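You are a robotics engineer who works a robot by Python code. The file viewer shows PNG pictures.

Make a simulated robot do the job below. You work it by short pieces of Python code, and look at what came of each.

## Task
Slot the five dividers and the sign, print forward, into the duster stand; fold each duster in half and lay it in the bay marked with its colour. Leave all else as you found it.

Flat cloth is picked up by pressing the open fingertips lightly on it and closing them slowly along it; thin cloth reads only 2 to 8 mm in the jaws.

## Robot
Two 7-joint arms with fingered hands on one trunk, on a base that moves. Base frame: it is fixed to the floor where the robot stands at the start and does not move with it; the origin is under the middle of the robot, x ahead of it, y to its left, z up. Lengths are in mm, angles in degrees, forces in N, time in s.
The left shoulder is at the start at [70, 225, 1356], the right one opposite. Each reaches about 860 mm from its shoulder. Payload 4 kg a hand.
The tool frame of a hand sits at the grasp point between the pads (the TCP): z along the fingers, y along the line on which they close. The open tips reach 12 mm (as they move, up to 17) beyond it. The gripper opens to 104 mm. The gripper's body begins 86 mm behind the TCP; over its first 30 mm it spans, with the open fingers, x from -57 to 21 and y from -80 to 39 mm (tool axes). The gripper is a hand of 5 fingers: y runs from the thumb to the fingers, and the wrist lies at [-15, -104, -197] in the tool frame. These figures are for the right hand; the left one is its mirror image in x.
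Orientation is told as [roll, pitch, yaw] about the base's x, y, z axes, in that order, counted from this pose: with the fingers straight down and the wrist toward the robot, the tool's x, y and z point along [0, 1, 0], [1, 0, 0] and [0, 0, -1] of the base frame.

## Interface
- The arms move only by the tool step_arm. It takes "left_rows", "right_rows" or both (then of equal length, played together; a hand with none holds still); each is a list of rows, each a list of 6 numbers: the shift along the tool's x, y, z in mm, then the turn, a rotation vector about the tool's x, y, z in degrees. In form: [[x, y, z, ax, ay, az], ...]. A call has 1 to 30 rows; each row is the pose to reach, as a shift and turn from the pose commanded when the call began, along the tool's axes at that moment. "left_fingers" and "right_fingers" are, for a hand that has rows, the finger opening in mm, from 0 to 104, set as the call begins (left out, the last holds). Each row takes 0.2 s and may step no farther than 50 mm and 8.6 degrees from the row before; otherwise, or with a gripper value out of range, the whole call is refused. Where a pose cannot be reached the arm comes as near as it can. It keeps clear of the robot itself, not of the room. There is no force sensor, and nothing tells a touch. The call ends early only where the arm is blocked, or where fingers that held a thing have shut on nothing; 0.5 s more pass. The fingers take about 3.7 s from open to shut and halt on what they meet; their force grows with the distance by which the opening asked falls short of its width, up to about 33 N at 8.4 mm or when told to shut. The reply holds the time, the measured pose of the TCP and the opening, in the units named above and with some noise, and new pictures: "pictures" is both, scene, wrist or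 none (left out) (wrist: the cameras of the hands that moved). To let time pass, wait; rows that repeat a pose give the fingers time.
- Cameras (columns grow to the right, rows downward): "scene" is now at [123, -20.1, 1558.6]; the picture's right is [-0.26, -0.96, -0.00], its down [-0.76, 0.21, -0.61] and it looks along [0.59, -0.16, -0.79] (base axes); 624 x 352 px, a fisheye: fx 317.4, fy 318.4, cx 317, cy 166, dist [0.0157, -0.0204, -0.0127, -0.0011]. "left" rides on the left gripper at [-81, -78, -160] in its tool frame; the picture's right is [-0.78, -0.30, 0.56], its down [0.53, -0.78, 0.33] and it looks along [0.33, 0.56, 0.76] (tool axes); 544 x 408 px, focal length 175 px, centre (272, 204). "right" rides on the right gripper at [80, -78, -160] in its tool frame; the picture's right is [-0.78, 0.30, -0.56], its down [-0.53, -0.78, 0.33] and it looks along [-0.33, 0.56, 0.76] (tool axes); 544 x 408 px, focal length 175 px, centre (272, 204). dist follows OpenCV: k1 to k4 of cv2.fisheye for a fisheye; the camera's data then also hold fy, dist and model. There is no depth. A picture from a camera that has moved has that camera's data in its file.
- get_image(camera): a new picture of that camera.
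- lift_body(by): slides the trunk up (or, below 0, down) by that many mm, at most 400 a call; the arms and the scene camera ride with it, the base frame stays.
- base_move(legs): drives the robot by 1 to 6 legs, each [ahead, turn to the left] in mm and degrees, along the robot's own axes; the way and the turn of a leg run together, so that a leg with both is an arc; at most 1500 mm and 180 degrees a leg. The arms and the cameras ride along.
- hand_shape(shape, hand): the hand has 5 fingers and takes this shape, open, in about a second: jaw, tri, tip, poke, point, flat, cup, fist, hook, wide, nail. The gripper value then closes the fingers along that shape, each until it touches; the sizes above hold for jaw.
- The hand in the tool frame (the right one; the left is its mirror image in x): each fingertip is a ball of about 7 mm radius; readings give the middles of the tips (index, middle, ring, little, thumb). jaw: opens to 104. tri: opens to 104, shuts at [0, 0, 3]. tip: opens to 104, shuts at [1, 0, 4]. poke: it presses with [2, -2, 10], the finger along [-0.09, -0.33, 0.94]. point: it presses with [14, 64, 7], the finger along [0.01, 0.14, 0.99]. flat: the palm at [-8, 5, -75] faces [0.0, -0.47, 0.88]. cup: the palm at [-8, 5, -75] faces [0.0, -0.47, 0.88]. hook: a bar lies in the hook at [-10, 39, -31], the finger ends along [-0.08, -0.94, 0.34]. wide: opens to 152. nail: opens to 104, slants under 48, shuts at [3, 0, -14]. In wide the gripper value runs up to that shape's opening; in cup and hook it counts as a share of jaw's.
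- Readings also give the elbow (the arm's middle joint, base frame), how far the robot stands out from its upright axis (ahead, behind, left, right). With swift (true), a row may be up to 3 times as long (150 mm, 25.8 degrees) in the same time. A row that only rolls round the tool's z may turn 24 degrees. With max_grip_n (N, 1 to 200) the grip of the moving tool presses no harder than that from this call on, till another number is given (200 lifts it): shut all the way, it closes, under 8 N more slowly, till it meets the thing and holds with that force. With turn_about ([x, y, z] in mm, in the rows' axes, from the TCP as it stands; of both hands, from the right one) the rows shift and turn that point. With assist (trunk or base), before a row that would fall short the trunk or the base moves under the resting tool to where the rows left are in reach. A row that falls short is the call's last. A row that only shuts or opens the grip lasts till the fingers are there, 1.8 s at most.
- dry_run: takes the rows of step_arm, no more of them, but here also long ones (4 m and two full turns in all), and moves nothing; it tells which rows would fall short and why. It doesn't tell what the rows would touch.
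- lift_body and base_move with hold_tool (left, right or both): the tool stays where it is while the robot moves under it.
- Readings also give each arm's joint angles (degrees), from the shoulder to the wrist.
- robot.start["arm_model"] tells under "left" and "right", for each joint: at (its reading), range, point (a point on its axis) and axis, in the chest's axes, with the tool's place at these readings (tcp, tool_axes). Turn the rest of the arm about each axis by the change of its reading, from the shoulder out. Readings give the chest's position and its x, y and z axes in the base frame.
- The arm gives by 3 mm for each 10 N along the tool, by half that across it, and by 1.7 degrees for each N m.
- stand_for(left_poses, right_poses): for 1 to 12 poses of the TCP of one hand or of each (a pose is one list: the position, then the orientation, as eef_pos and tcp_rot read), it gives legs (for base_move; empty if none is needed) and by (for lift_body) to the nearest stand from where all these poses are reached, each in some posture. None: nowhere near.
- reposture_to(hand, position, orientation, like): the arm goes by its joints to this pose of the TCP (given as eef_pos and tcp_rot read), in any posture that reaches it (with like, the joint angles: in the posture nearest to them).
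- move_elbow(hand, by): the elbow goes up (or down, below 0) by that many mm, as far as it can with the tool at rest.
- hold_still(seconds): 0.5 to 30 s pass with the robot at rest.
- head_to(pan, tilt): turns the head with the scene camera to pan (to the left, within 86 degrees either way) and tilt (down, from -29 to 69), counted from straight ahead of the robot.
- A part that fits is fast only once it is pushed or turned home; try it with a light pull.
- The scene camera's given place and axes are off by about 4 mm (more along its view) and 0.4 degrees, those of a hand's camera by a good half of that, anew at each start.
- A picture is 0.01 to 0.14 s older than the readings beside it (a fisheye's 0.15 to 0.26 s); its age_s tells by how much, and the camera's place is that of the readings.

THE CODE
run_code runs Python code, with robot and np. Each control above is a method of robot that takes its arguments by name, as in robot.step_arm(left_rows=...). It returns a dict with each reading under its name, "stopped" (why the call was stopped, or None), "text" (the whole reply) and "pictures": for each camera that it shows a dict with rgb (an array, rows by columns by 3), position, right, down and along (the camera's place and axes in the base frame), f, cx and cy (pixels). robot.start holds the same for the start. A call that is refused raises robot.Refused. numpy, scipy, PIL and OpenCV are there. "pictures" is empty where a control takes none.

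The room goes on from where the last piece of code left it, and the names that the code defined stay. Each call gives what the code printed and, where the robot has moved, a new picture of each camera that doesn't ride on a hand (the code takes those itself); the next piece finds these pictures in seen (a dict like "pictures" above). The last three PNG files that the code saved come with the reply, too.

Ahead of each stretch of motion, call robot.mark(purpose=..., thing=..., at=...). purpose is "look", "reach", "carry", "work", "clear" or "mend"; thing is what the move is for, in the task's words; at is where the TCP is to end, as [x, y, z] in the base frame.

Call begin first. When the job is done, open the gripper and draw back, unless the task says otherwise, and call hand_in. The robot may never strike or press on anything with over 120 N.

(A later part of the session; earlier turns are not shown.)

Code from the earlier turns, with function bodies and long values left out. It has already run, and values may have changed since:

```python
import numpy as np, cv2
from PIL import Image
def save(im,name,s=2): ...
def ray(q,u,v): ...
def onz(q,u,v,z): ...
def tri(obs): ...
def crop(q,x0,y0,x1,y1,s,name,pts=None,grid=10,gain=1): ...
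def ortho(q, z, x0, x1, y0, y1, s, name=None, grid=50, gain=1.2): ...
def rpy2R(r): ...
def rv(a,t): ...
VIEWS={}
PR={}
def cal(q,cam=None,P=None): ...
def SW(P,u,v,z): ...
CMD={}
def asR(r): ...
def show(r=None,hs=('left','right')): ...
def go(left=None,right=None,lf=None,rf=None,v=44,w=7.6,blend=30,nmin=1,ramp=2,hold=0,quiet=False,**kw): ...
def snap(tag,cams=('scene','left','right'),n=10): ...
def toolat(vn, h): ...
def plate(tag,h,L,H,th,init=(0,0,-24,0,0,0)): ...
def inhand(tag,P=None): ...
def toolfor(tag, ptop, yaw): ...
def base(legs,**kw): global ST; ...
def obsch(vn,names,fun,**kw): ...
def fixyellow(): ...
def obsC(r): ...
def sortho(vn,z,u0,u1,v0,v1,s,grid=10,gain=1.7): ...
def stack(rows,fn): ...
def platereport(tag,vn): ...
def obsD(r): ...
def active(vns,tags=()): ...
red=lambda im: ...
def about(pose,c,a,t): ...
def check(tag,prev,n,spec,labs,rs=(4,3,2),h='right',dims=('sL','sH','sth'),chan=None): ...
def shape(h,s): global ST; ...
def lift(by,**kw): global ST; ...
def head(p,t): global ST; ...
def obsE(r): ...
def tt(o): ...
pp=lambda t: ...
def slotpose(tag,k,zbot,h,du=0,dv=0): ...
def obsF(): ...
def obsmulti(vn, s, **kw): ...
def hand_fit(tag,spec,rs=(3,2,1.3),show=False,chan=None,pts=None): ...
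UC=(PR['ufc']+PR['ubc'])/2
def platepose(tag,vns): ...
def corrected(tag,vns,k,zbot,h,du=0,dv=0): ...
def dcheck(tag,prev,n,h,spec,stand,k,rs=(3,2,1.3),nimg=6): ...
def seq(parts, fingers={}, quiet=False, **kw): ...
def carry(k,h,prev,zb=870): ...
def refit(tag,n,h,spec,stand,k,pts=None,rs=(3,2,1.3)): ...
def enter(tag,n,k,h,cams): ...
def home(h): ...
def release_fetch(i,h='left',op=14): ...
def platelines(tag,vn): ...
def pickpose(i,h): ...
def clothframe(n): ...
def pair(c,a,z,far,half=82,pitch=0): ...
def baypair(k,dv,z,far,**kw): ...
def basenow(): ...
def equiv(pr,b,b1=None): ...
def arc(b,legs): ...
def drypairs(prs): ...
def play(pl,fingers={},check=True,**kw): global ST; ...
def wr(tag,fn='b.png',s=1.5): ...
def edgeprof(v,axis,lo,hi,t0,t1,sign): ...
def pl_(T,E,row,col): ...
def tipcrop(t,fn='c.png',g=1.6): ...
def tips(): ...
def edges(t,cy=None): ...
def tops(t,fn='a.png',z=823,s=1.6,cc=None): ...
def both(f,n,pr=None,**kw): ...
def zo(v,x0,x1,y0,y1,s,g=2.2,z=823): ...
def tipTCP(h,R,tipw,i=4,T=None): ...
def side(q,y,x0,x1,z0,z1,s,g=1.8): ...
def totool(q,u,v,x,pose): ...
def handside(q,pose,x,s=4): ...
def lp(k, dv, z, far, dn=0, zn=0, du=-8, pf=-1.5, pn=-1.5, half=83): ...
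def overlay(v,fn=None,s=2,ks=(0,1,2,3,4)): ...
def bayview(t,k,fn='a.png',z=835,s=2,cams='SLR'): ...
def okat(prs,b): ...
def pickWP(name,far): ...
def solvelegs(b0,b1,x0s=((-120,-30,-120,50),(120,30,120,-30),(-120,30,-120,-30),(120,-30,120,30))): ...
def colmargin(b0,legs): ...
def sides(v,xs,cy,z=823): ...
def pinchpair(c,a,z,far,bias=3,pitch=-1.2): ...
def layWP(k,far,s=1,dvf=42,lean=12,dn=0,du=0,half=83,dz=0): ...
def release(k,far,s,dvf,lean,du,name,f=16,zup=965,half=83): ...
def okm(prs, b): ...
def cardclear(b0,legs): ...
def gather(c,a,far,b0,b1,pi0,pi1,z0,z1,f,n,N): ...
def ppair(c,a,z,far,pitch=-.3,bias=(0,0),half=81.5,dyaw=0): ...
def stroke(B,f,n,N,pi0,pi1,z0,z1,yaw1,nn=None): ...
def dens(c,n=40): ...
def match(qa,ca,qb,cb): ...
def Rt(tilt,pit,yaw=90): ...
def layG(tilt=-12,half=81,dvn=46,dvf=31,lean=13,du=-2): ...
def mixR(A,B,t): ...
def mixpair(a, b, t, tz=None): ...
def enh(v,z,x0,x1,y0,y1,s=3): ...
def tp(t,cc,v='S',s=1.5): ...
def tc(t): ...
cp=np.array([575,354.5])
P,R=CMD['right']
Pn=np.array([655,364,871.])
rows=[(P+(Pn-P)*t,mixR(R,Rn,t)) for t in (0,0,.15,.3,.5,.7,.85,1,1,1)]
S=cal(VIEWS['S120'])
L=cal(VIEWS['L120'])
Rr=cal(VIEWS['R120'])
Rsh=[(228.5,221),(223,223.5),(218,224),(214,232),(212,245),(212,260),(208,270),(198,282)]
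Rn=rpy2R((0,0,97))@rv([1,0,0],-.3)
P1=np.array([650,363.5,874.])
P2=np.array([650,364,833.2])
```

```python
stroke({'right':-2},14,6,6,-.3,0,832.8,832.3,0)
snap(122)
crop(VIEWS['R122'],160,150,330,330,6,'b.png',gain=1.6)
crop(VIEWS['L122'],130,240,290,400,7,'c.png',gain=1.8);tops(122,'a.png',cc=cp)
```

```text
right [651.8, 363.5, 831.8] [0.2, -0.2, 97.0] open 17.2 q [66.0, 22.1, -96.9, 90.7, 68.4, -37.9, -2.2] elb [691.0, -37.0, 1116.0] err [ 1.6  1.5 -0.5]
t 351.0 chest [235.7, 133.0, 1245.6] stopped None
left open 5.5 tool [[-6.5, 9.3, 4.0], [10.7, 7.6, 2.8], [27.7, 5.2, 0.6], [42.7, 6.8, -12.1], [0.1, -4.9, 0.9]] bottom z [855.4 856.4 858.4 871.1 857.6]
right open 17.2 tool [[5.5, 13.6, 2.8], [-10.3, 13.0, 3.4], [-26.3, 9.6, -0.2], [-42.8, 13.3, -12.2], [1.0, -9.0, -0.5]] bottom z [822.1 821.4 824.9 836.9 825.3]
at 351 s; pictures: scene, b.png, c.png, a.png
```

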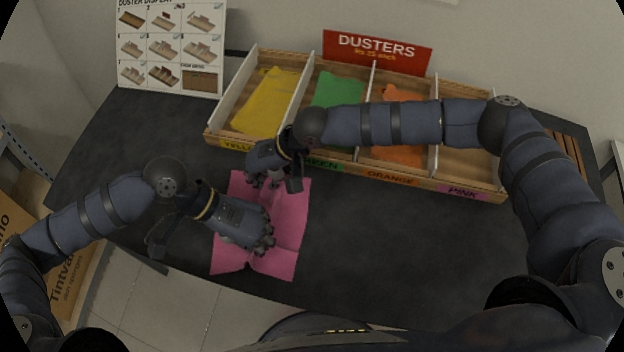

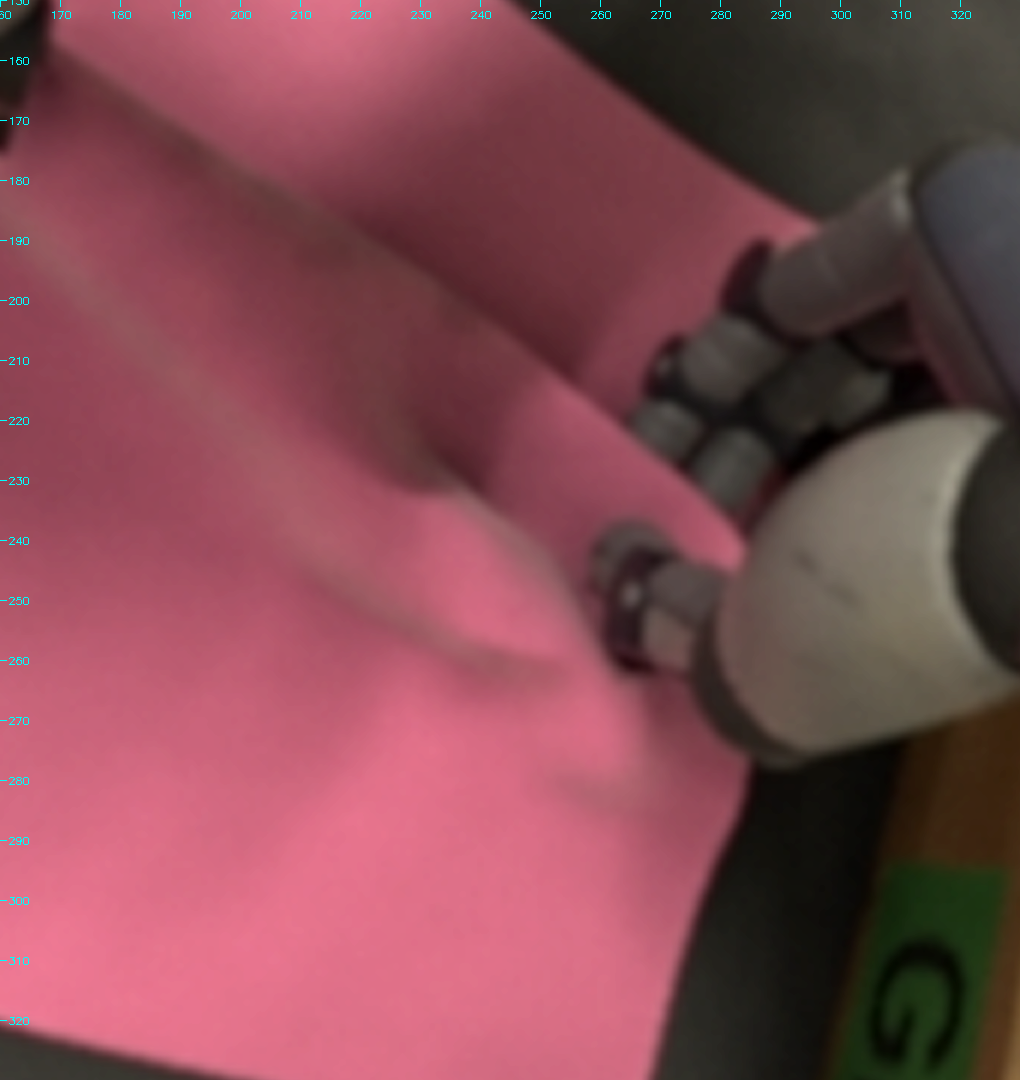

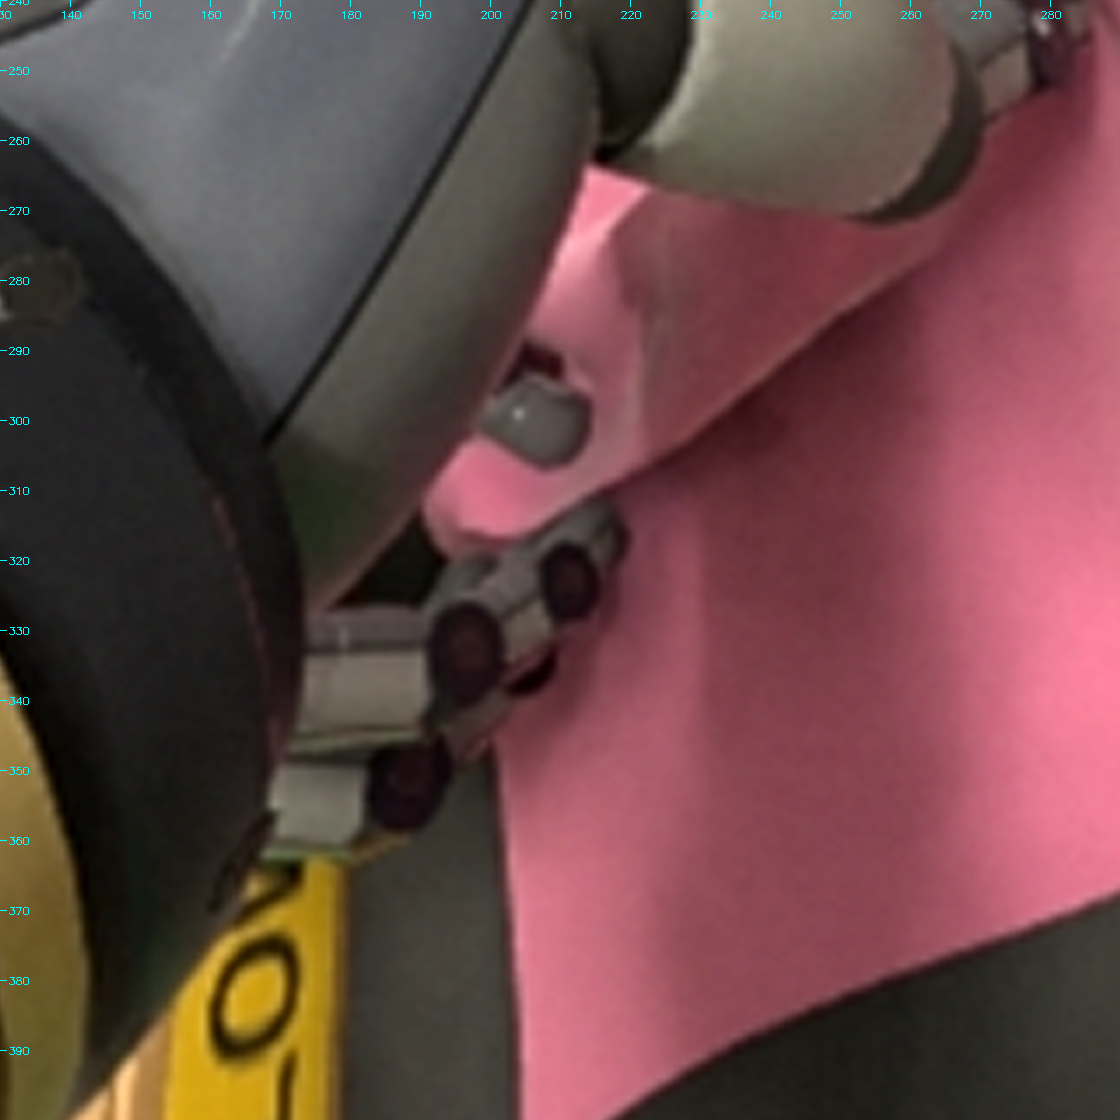

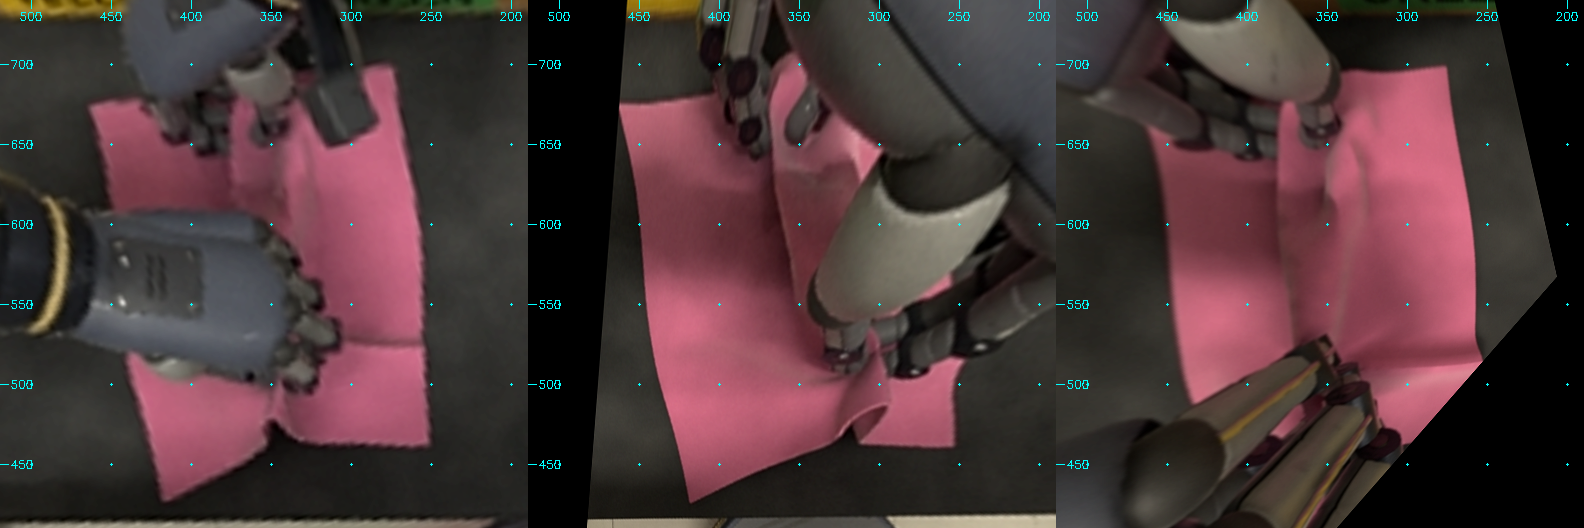

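```python
stroke({'right':-2},0,5,14,0,-2,832.0,832.0,0)
snap(123)
P,R=CMD['right']
go(right=[(P+[0,0,37],R)],v=8,ramp=2);tips()
snap(124)
Image.fromarray(np.hstack([cv2.resize(np.clip(VIEWS[v]['rgb'][160:320,180:320]*1.6,0,255).astype(np.uint8),None,fx=5.5,fy=5.5,interpolation=cv2.INTER_CUBIC) for v in('R123','R124')])).save('b.png')
crop(VIEWS['L124'],130,240,290,400,7,'c.png',gain=1.8);tops(124,'a.png',cc=cp)
```

```text
right [651.7, 360.7, 831.9] [0.3, -2.0, 96.9] open 7.7 q [65.2, 23.5, -96.6, 91.7, 68.3, -36.0, -3.1] elb [689.0, -46.0, 1113.0] err [ 1.2  0.7 -0.1]
t 352.5 chest [235.7, 132.9, 1245.6] stopped None
left open 5.5 tool [[-6.5, 9.3, 4.0], [10.7, 7.6, 2.8], [27.7, 5.2, 0.6], [42.7, 6.8, -12.1], [0.1, -4.9, 0.9]] bottom z [855.3 856.3 858.3 871.  857.5]
right open 7.7 tool [[6.0, 9.7, 3.1], [-11.4, 9.2, 3.2], [-27.1, 7.2, 0.1], [-43.1, 8.5, -12.4], [1.3, -5.4, 0.7]] bottom z [822.2 822.  824.9 837.4 824. ]
right [651.9, 360.3, 868.5] [0.3, -1.9, 96.9] open 4.2 q [68.3, 24.9, -94.7, 95.8, 69.5, -39.7, -0.9] elb [696.0, -51.0, 1130.0] err [ 1.4  0.3 -0.5]
t 354.2 chest [235.8, 132.8, 1245.6] stopped None
left open 5.5 tool [[-6.5, 9.3, 4.0], [10.7, 7.6, 2.8], [27.7, 5.2, 0.6], [42.7, 6.8, -12.1], [0.1, -4.9, 0.9]] bottom z [855.4 856.4 858.4 871.1 857.6]
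right open 4.2 tool [[7.4, 10.9, 4.1], [-11.5, 8.6, 4.0], [-27.4, 2.6, -0.4], [-44.2, 6.5, -12.1], [2.2, -5.6, 0.9]] bottom z [857.8 857.7 861.8 873.6 860.4]
at 355 s; pictures: scene, b.png, c.png, a.png
```

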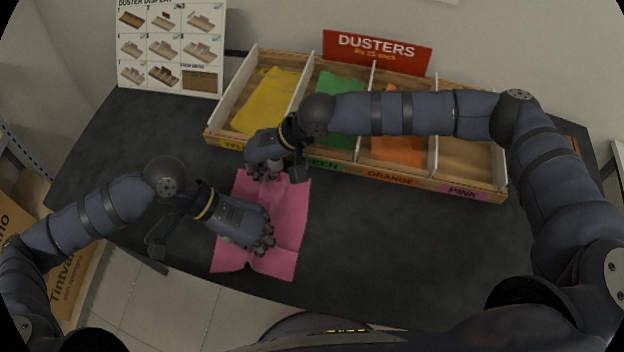

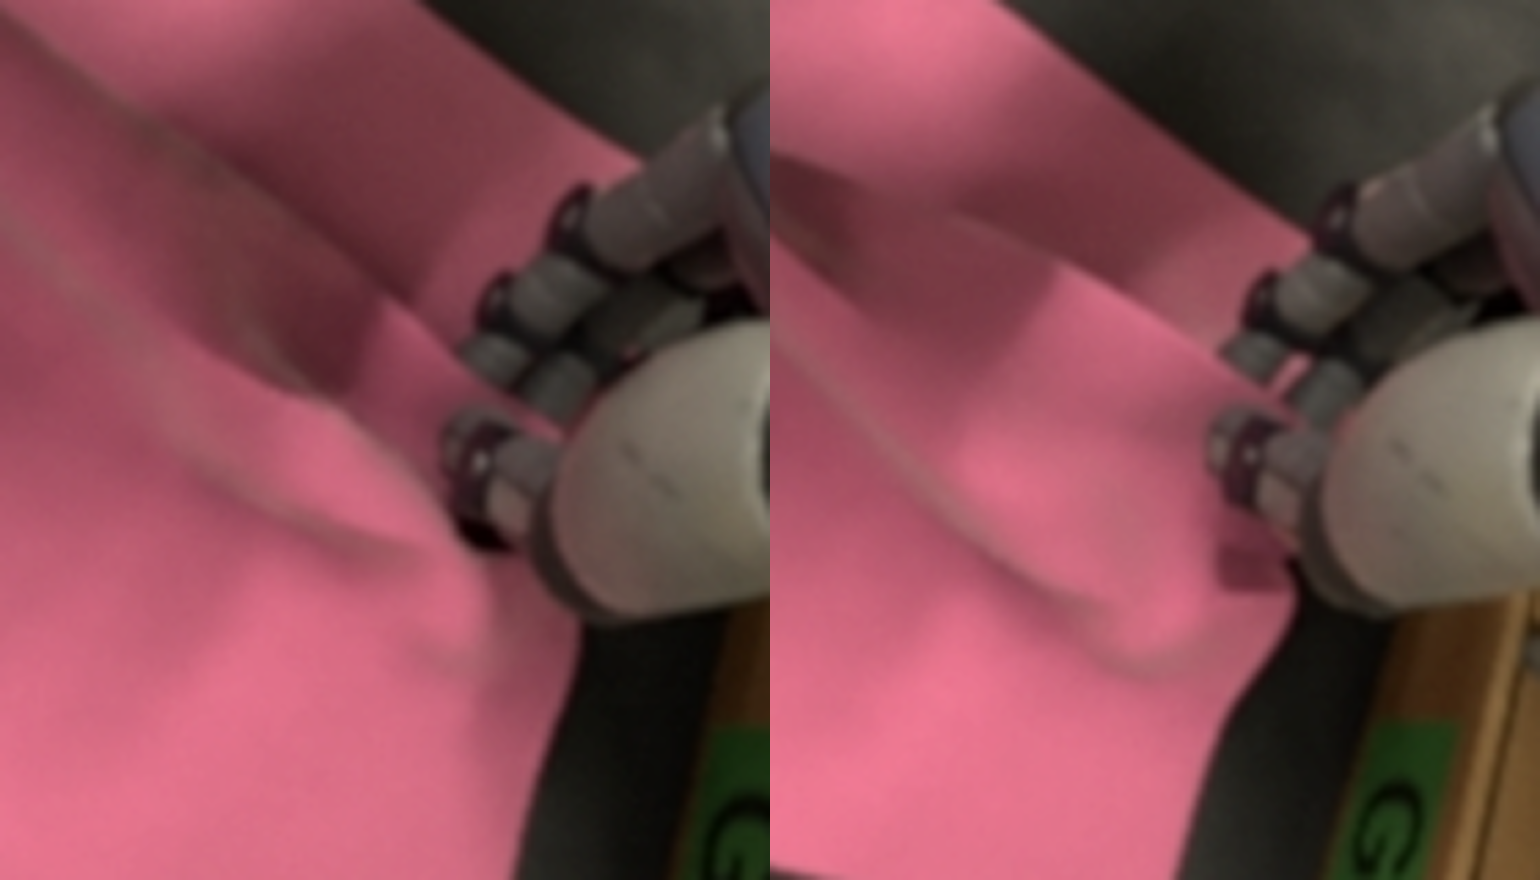

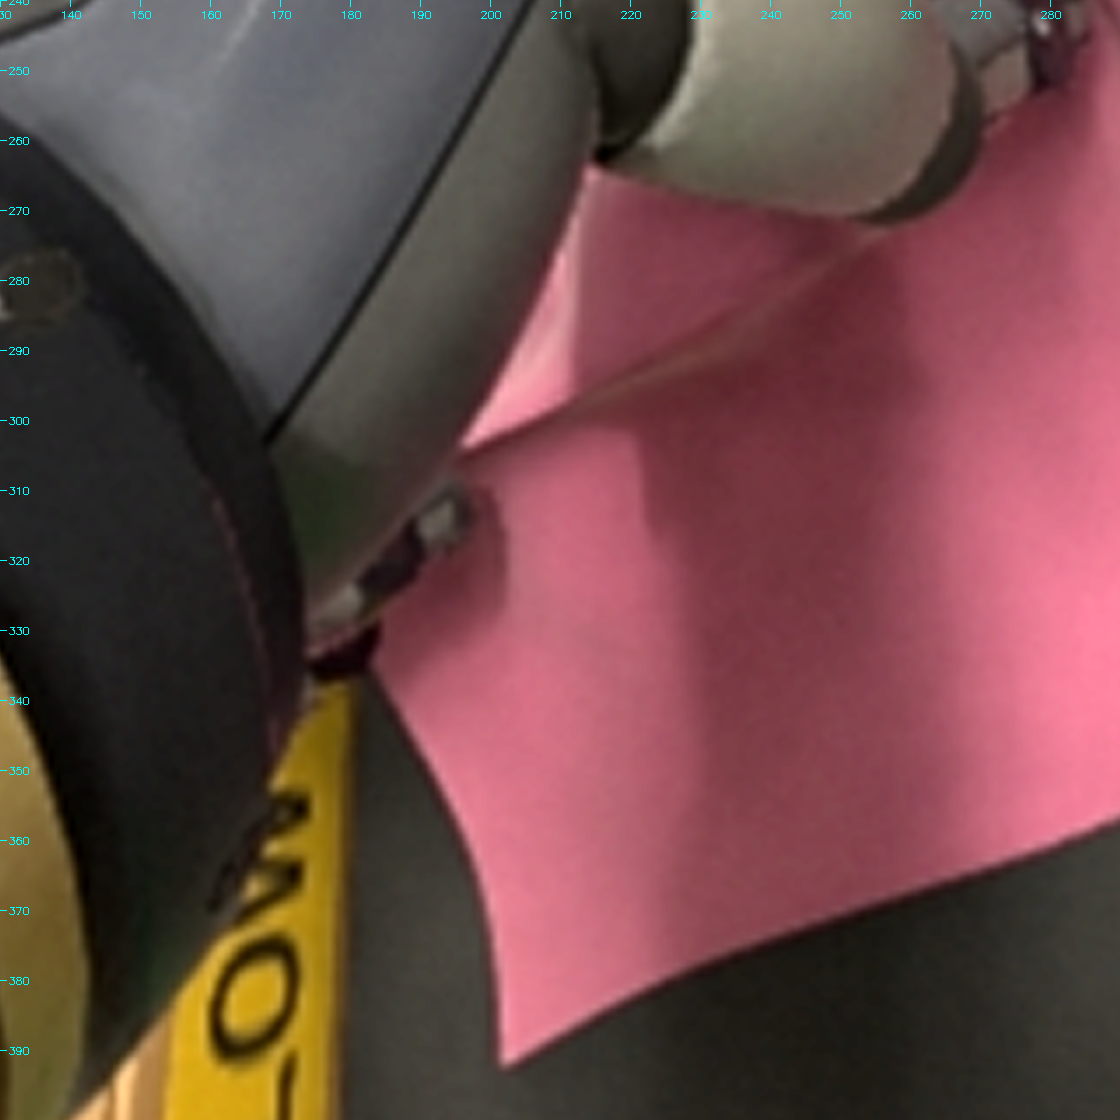

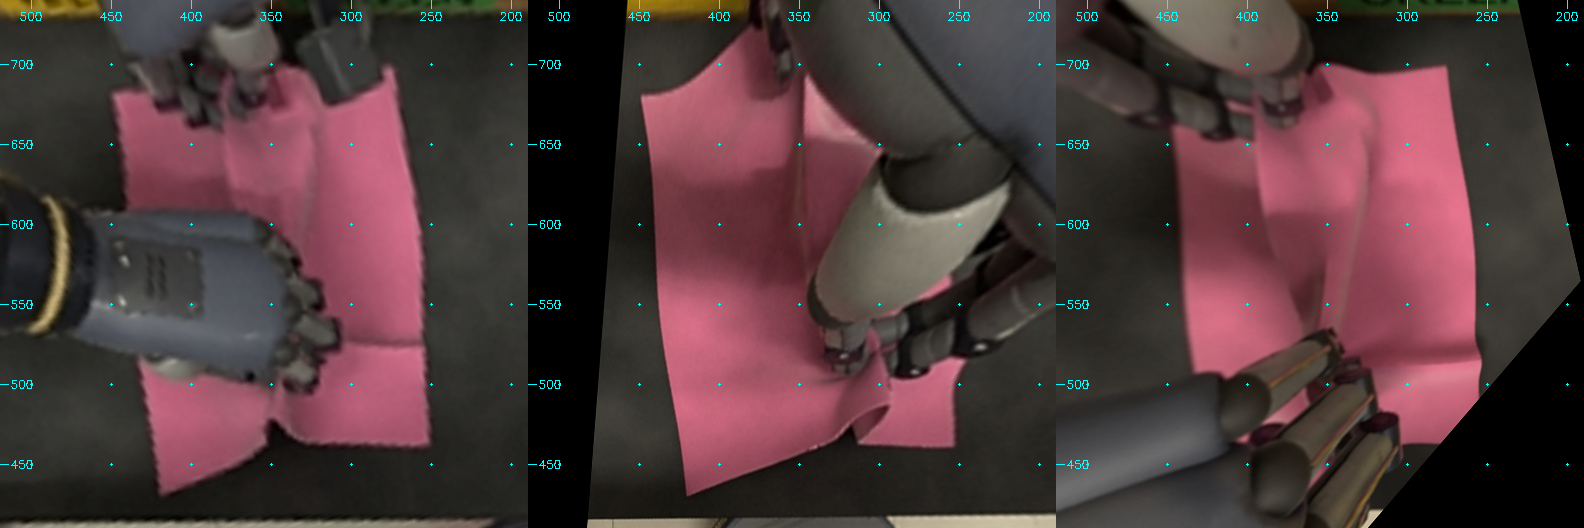

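```python
PL,RL=CMD['left'];PRt,RRt=CMD['right']
up={'left':(np.array([495,340,915.]),rpy2R((0,0,-87))@rv([1,0,0],-2)),'right':(np.array([651.5,352,915.]),rpy2R((0,0,94))@rv([1,0,0],-2))}
print(np.linalg.norm(PL-PRt),np.linalg.norm(up['left'][0]-up['right'][0]))
robot.mark(purpose='work',thing='pink duster',at=[651,352,1040])
go(left=[up['left']],right=[up['right']],v=10,ramp=2);tips()
snap(125);tops(125,'a.png',cc=cp);wr(125)
crop(VIEWS['S125'],195,140,335,300,7,'c.png',gain=1.6)
```

```text
157.69088704008638 156.9593896522282
left [496.2, 340.7, 914.1] [-0.4, -1.9, -86.8] open 5.5 q [48.2, 51.6, -69.6, 124.6, 89.5, -64.5, -47.2] elb [275.0, 660.0, 1103.0] err [ 1.2  0.7 -0.9]
right [653.3, 352.2, 914.0] [0.2, -2.1, 93.9] open 4.2 q [72.6, 27.8, -93.0, 102.4, 68.3, -43.6, 6.8] elb [704.0, -64.0, 1153.0] err [ 1.8  0.2 -1. ]
t 356.8 chest [235.8, 132.8, 1244.5] stopped None
left open 5.5 tool [[-6.5, 9.3, 4.0], [10.7, 7.6, 2.8], [27.7, 5.2, 0.6], [42.7, 6.8, -12.1], [0.1, -4.9, 0.9]] bottom z [903.5 904.5 906.5 919.1 906. ]
right open 4.2 tool [[7.4, 10.9, 4.1], [-11.5, 8.6, 4.0], [-27.4, 2.6, -0.4], [-43.1, 5.4, -11.5], [2.2, -5.6, 0.9]] bottom z [903.3 903.3 907.4 918.5 905.9]
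at 358 s; pictures: scene, a.png, b.png, c.png
```

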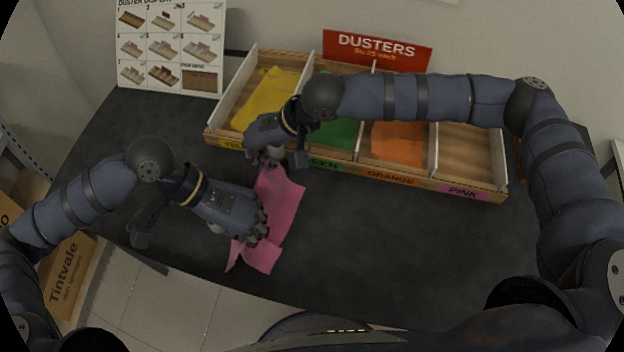

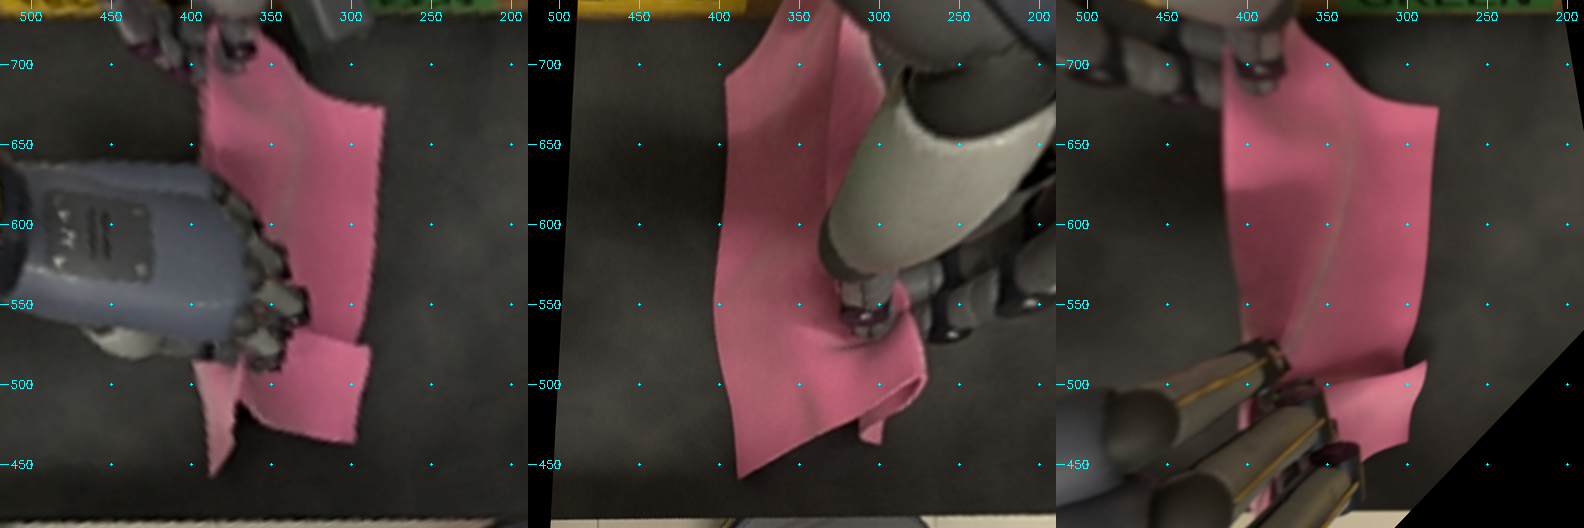

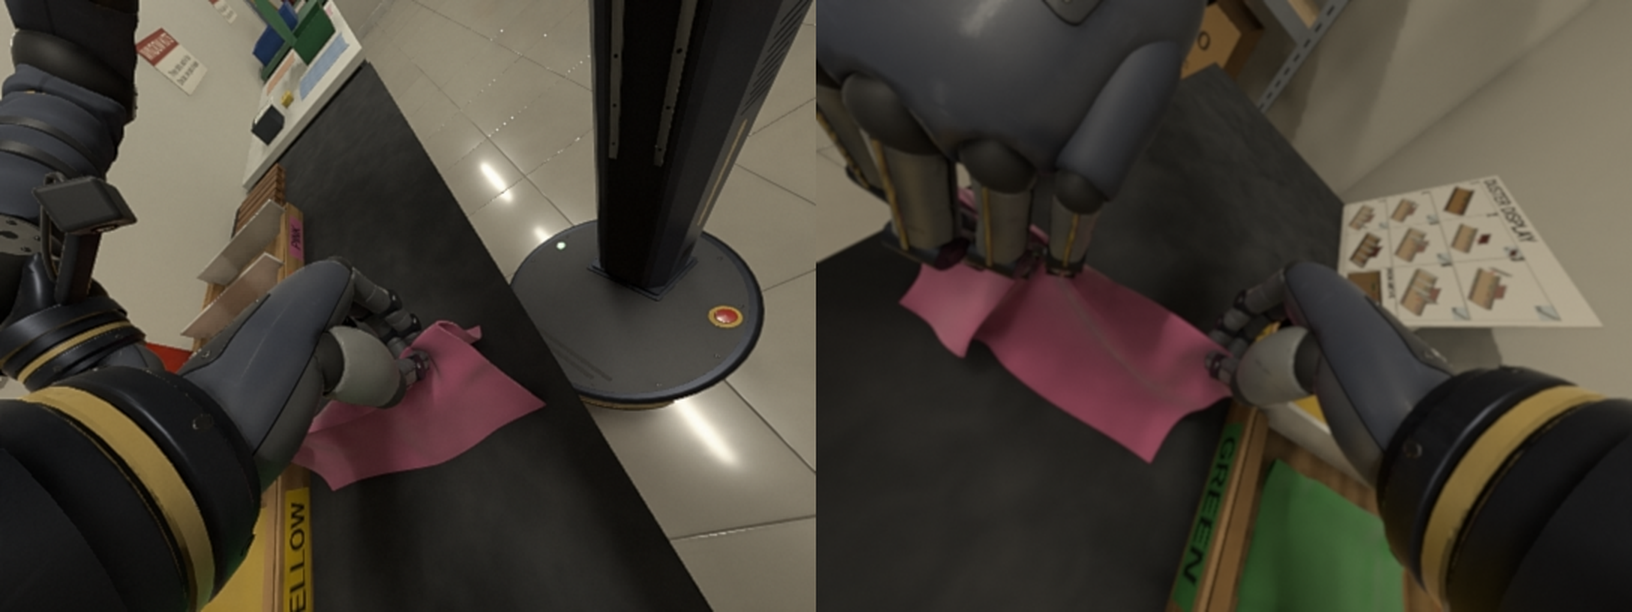

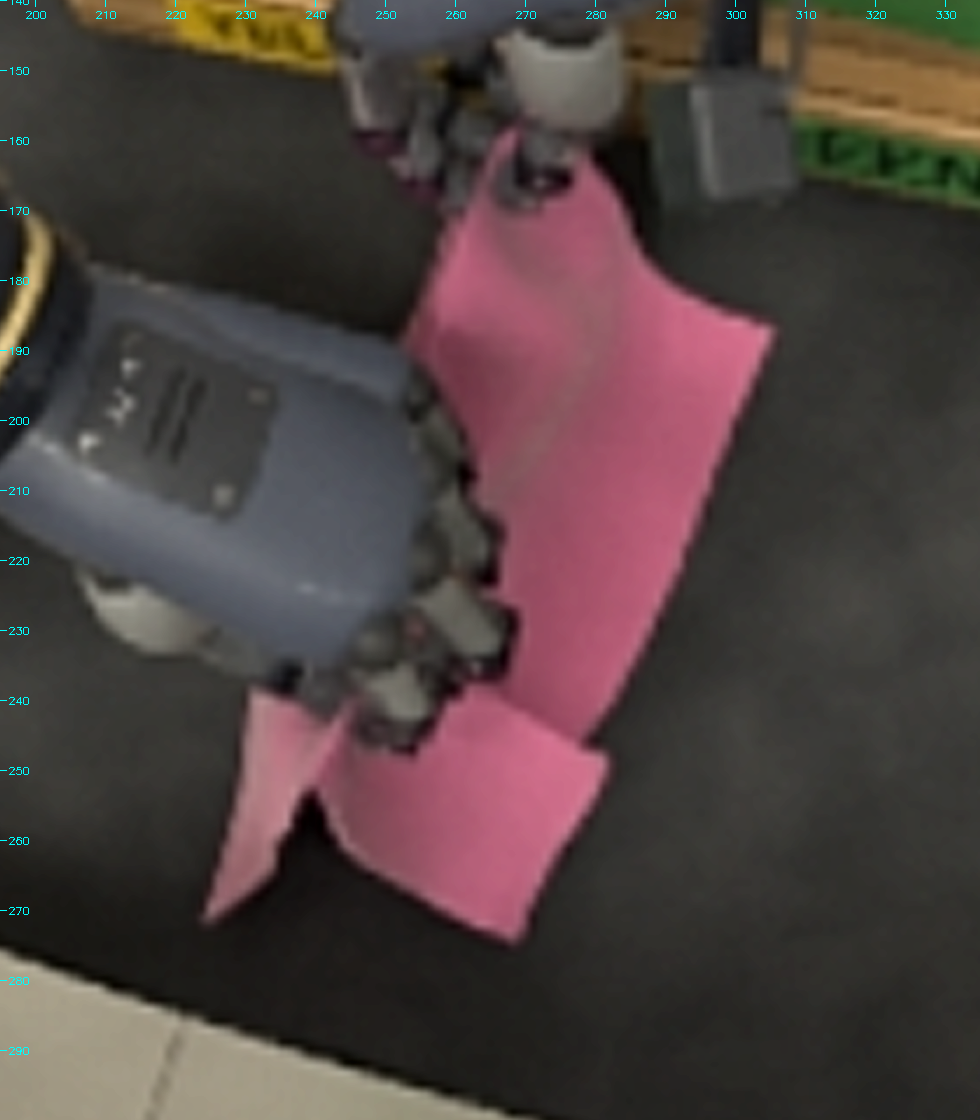

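```python
up={'left':(np.array([505,330,1005.]),rpy2R((0,0,-87))@rv([1,0,0],-1.5)),'right':(np.array([663.5,338,1005.]),rpy2R((0,0,93))@rv([1,0,0],-1.5))}
go(left=[up['left']],right=[up['right']],v=14,ramp=3);tips()
snap(126);
crop(VIEWS['S126'],215,120,335,270,7,'a.png',gain=1.6)
crop(VIEWS['L126'],170,190,370,340,6,'b.png',gain=2)
crop(VIEWS['R126'],90,150,310,300,6,'c.png',gain=2)
```

```text
left [506.5, 330.7, 1004.4] [-0.4, -1.4, -86.8] open 5.5 q [58.3, 48.7, -63.7, 128.5, 97.5, -72.4, -36.8] elb [310.0, 663.0, 1132.0] err [ 1.5  0.7 -0.6]
right [665.1, 338.5, 1004.0] [0.1, -1.5, 93.0] open 4.1 q [81.5, 31.2, -88.3, 107.4, 77.9, -51.3, 7.1] elb [713.0, -80.0, 1203.0] err [ 1.6  0.5 -1. ]
t 361.9 chest [235.8, 133.0, 1245.8] stopped None
left open 5.5 tool [[-6.5, 9.3, 4.0], [10.7, 7.6, 2.8], [27.7, 5.2, 0.6], [42.7, 6.8, -12.1], [0.1, -4.9, 0.9]] bottom z [ 993.7  994.7  996.7 1009.4  996.4]
right open 4.1 tool [[7.4, 10.9, 4.1], [-11.5, 8.6, 4.0], [-27.4, 2.6, -0.4], [-43.1, 5.4, -11.5], [2.2, -5.6, 0.9]] bottom z [ 993.2  993.2  997.4 1008.6  996. ]
at 363 s; pictures: scene, a.png, b.png, c.png
```

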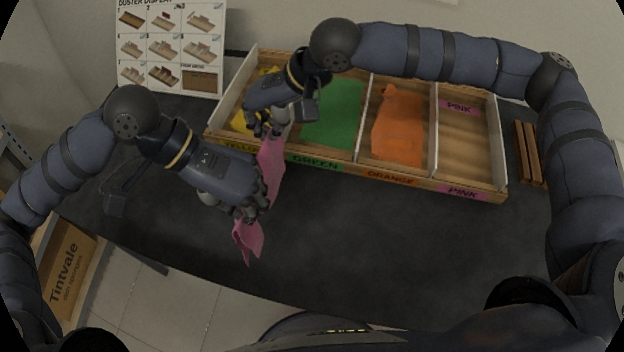

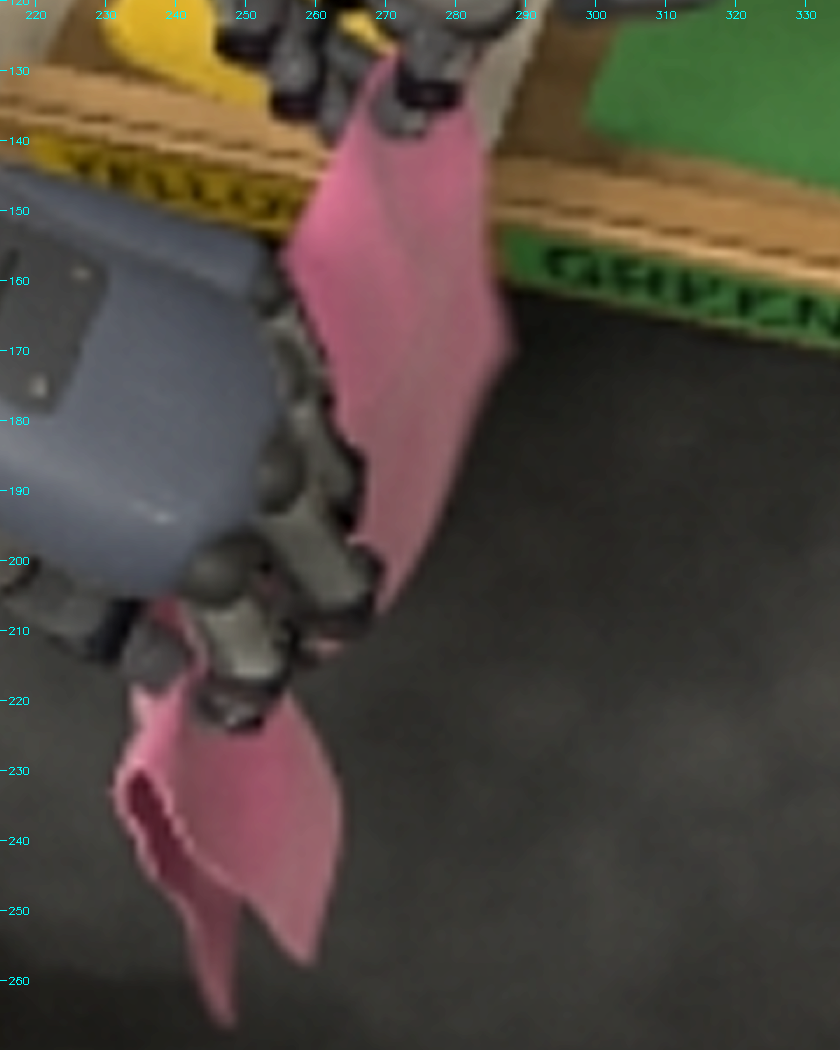

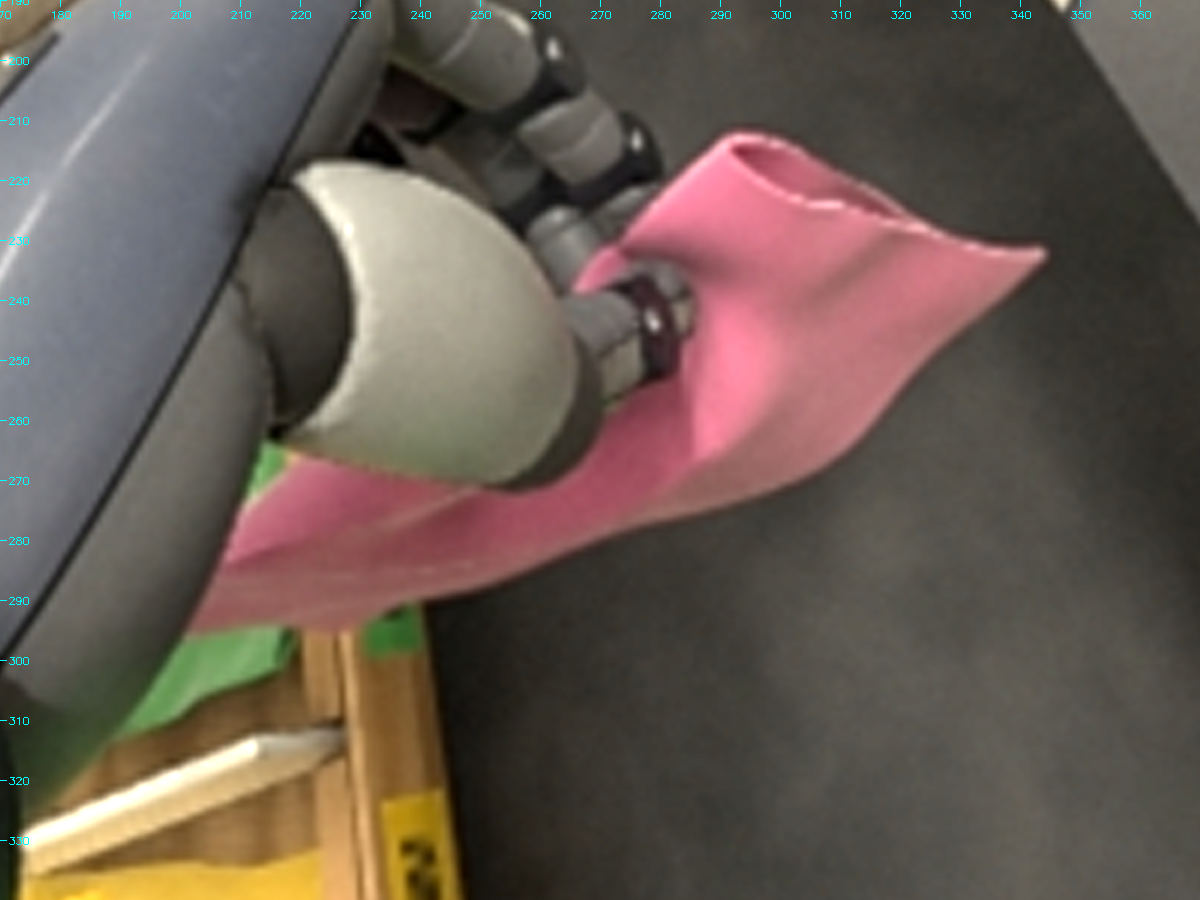

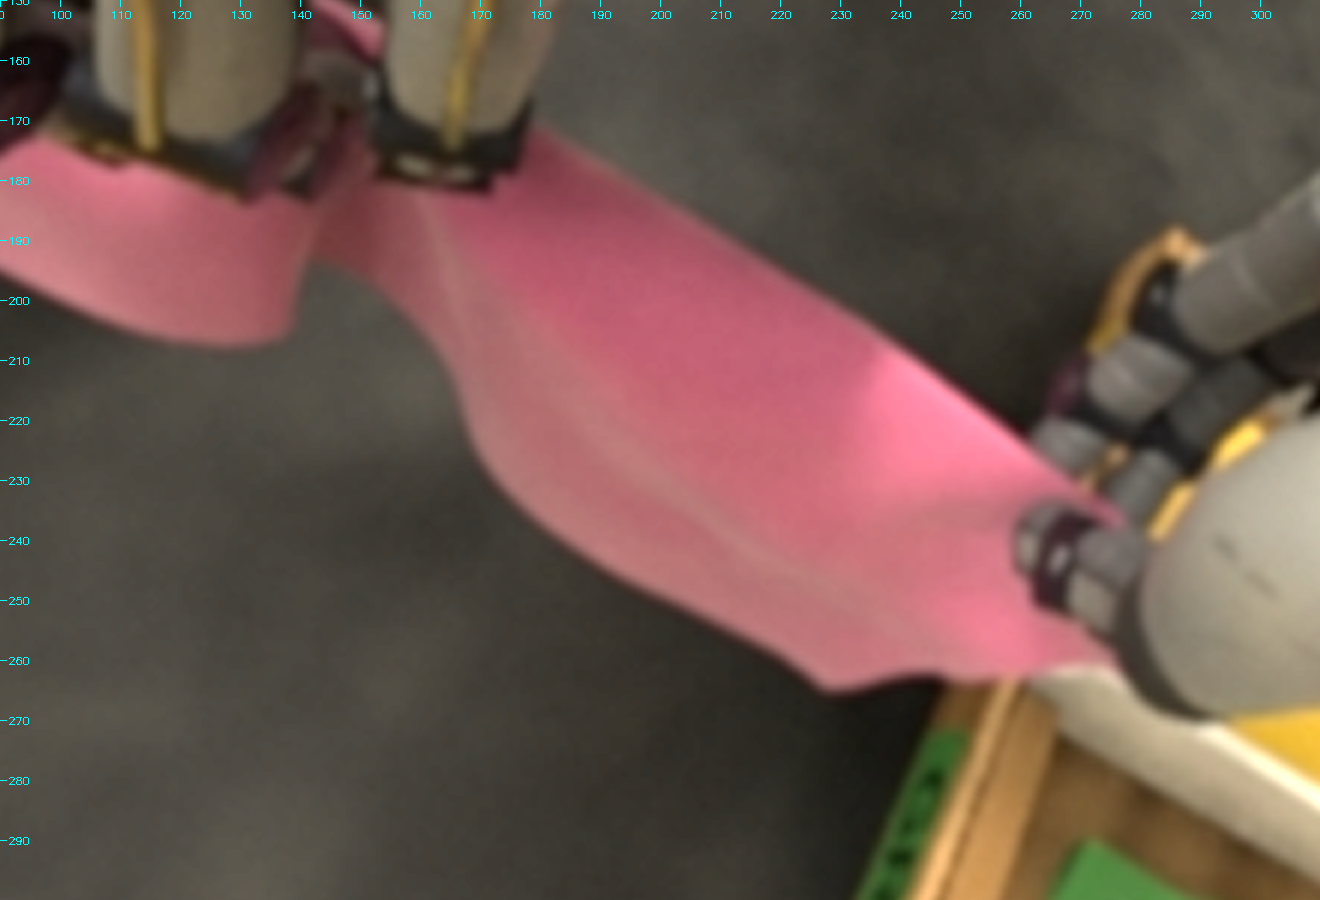

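```python
S=cal(VIEWS['S126']);L=cal(VIEWS['L126']);Rr=cal(VIEWS['R126'])
crop(VIEWS['R126'],40,120,160,240,7,'a.png',gain=2)
print('NL',tri([(S,247,267),(L,344.5,232)]));print('Ncrest',tri([(S,235,228),(L,291,212)]))
print('FR',tri([(S,288.5,170),(Rr,228,265.5)]))
for o in match(S,[(286,174),(282,184),(278,195),(271,207),(264,235),(262,247),(259,258)],Rr,[(228,265.5),(220,259),(190,244),(172,229),(166,213),(157,200),(143,193),(138,205),(128,208),(110,203),(90,194),(75,186)]):print(o)
print('crest');
for o in match(S,[(268,130),(263,141),(259,149),(256,156)],Rr,[(277,236),(262,224),(240,208),(210,189),(180,171)]):print(o)
# left layer's lower edge, assuming it hangs at y ~ hand line +5..+15
for u in[(308,267),(280,277),(250,287),(228,295),(203,295)]:
    d=ray(L,*u);print(u,[(L['position']+d*(y-L['position'][1])/d[1]).round(0).tolist() for y in(335,345,355)])
```

```text
NL (array([451.6, 323.9, 899.5]), [[-0.0, 0.1], [-0.1, 0.0]])
Ncrest (array([ 475.9,  324. , 1024. ]), [[-0.3, 1.3], [-1.9, 0.8]])
FR (array([679.1, 320.8, 871.3]), [[-1.6, -0.4], [-1.1, 2.1]])
((286, 174), [228.0, 265.5], [693.0, 333.3, 826.8], np.float64(6.7))
((282, 184), [228.0, 265.5], [734.3, 368.1, 692.9], np.float64(0.2))
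((278, 195), [224.0, 262.2], [752.0, 398.5, 580.4], np.float64(0.1))
((271, 207), [90.0, 194.0], [528.7, 287.1, 1011.9], np.float64(0.0))
((264, 235), [186.8, 241.4], [618.4, 400.2, 574.9], np.float64(0.1))
((262, 247), [190.0, 244.0], [648.2, 459.4, 325.8], np.float64(0.0))
((259, 258), [189.6, 243.6], [663.1, 523.3, 69.2], np.float64(0.0))
crest
((268, 130), [274.4, 233.9], [663.5, 337.6, 1018.3], np.float64(0.1))
((263, 141), [254.3, 218.4], [634.3, 335.3, 1024.9], np.float64(0.3))
((259, 149), [241.1, 208.8], [619.3, 337.6, 1021.6], np.float64(0.2))
((256, 156), [229.5, 201.4], [606.9, 338.9, 1018.5], np.float64(0.5))
(308, 267) [[546.0, 335.0, 836.0], [529.0, 345.0, 882.0], [512.0, 355.0, 927.0]]
(280, 277) [[603.0, 335.0, 849.0], [578.0, 345.0, 893.0], [553.0, 355.0, 937.0]]
(250, 287) [[663.0, 335.0, 869.0], [630.0, 345.0, 910.0], [596.0, 355.0, 951.0]]
(228, 295) [[713.0, 335.0, 880.0], [673.0, 345.0, 919.0], [633.0, 355.0, 959.0]]
(203, 295) [[705.0, 335.0, 946.0], [666.0, 345.0, 976.0], [627.0, 355.0, 1006.0]]
at 363 s; pictures: a.png
```

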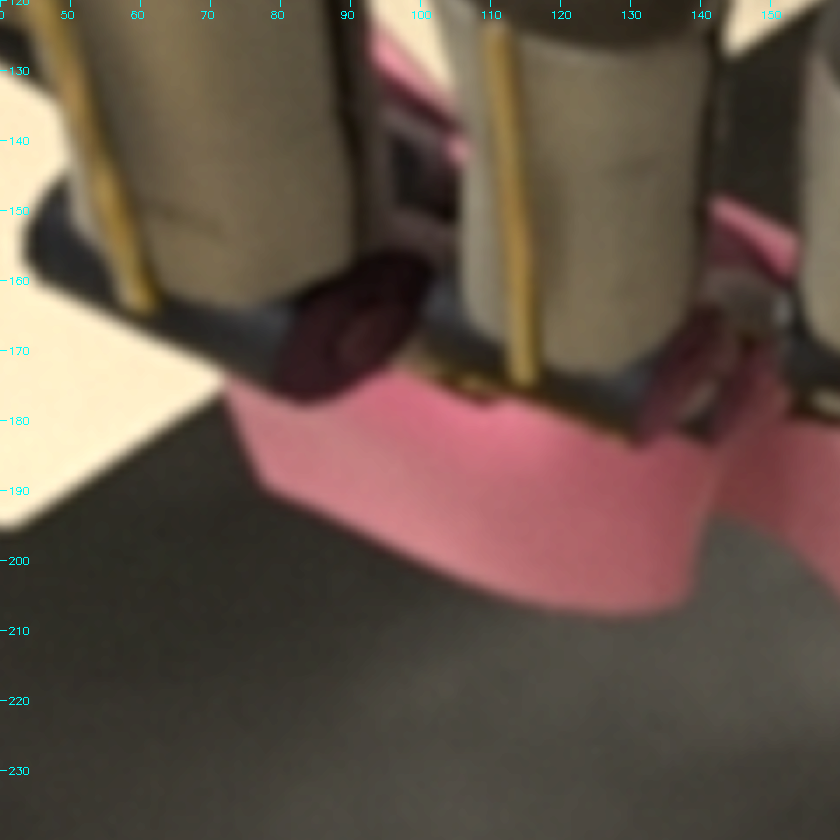

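```python
print('NR',tri([(S,259,258),(Rr,78,189.5)]))
def pp(dvf,zf,dvn,zn,tf=-8,tn=3,pf=-1.5,pn=-1.5,half=80.5,du=-2):
    hh=np.sqrt(max((2*half)**2-(zf-zn)**2-(dvf-dvn)**2,0))/2
    w=lp(0,dvf,zf,'right',dn=dvn-dvf,zn=zn-zf,du=du,pf=pf,pn=pn,half=hh)
    yaw=np.degrees(np.arctan2(dvf-dvn,2*hh))*.7
    return {'right':(w['right'][0],rv([0,0,1],yaw)@rv([0,1,0],tf)@w['right'][1]),'left':(w['left'][0],rv([0,0,1],yaw)@rv([0,1,0],tn)@w['left'][1])}
WP=[pp(40,1050,40,1050),pp(45,975,45,975),pp(68,972,66,975),pp(68,930,60,940),pp(35,890,22,895),pp(-5,850,-22,849.5,pf=-8)]
b1=basenow();print(b1)
for lg in([155,-33],[165,-33],[160,-38]):
    b2=arc(b1,[lg]);print(lg,np.round(b2),okm(WP,b2),okat(WP,b2),colmargin(b1,[lg]));e=equiv(WP[0],b2);print({h:e[h][0].round(0) for h in e})
print(SW(PR,UC,(0-1.5)*PR['pitch']+np.array(85),0),SW(PR,UC,(0-1.5)*PR['pitch'],0),PR['pitch'])
```

```text
NR (array([473.6, 309.4, 900.1]), [[-0.6, -0.2], [-0.8, 0.8]])
(235.8, 133.0, np.float64(22.489840824117444), 1245.8)
[155, -33] [ 388.  149.  -11. 1246.] 23 True 64
{'right': array([ 835.,  304., 1050.]), 'left': array([ 701.,  215., 1050.])}
[165, -33] [ 398.  150.  -11. 1246.] 22 True 54
{'right': array([ 827.,  298., 1050.]), 'left': array([ 693.,  209., 1050.])}
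[160, -38] [ 393.  143.  -16. 1246.] 23 True 56
{'right': array([ 810.,  358., 1050.]), 'left': array([ 684.,  258., 1050.])}
[904.6110205  10.7438799   0.       ] [905.36606255 -74.25276657   0.        ] 175.19057542339755
at 363 s; pictures: scene
```

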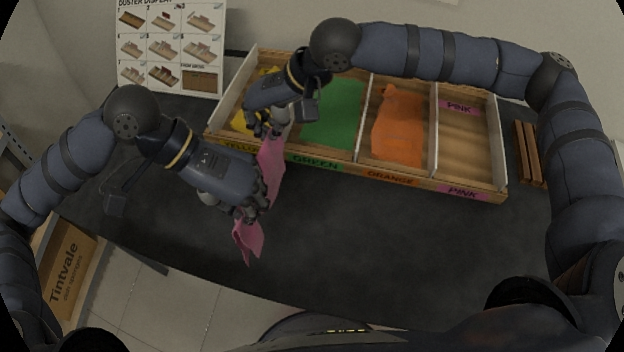

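```python
show()
legs=[[155,-33]];b2=arc(basenow(),legs);e=equiv(WP[0],b2)
wp=[mixpair(CMD,e,.3,.9),mixpair(CMD,e,.65,1),e]
robot.mark(purpose='carry',thing='pink duster',at=WP[-1]['right'][0].round(0).tolist())
go(left=[w['left'] for w in wp],right=[w['right'] for w in wp],v=20,w=4,ramp=4,blend=40)
tips()
snap(127);wr(127);save(VIEWS['S127']['rgb'],'a.png',2.4)
print(cardclear(basenow(),legs),colmargin(basenow(),legs))
```

```text
left [506.5, 330.7, 1004.4] [-0.4, -1.4, -86.8] open 5.5 q [58.3, 48.7, -63.7, 128.5, 97.5, -72.4, -36.8] elb [310.0, 663.0, 1132.0] err [ 1.5  0.7 -0.6]
right [665.1, 338.5, 1004.0] [0.1, -1.5, 93.0] open 4.1 q [81.5, 31.2, -88.3, 107.4, 77.9, -51.3, 7.1] elb [713.0, -80.0, 1203.0] err [ 1.6  0.5 -1. ]
t 361.9 chest [235.8, 133.0, 1245.8] stopped None
left [702.5, 215.5, 1048.8] [-3.1, -1.4, -56.5] open 5.5 q [72.3, 15.4, -69.1, 97.7, 78.6, -69.2, -1.5] elb [474.0, 550.0, 1154.0] err [ 2.   0.  -1.2]
right [837.0, 304.5, 1048.6] [-8.1, -1.5, 123.5] open 4.0 q [82.1, 26.1, -75.2, 65.1, 110.6, -73.9, -68.8] elb [715.0, -51.0, 1209.0] err [ 2.2  0.1 -1.4]
t 366.2 chest [235.9, 132.8, 1245.7] stopped None
left open 5.5 tool [[-6.5, 9.3, 4.0], [10.7, 7.6, 2.8], [27.7, 5.2, 0.6], [42.7, 6.8, -12.1], [0.1, -4.9, 0.9]] bottom z [1038.4 1038.6 1039.8 1051.7 1040.8]
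right open 4.0 tool [[7.4, 10.9, 4.1], [-11.5, 8.6, 4.0], [-27.4, 2.6, -0.4], [-43.1, 5.4, -11.5], [2.2, -5.6, 0.9]] bottom z [1036.8 1039.5 1045.9 1059.2 1040.3]
196 64
at 367 s; pictures: scene, b.png, a.png
```

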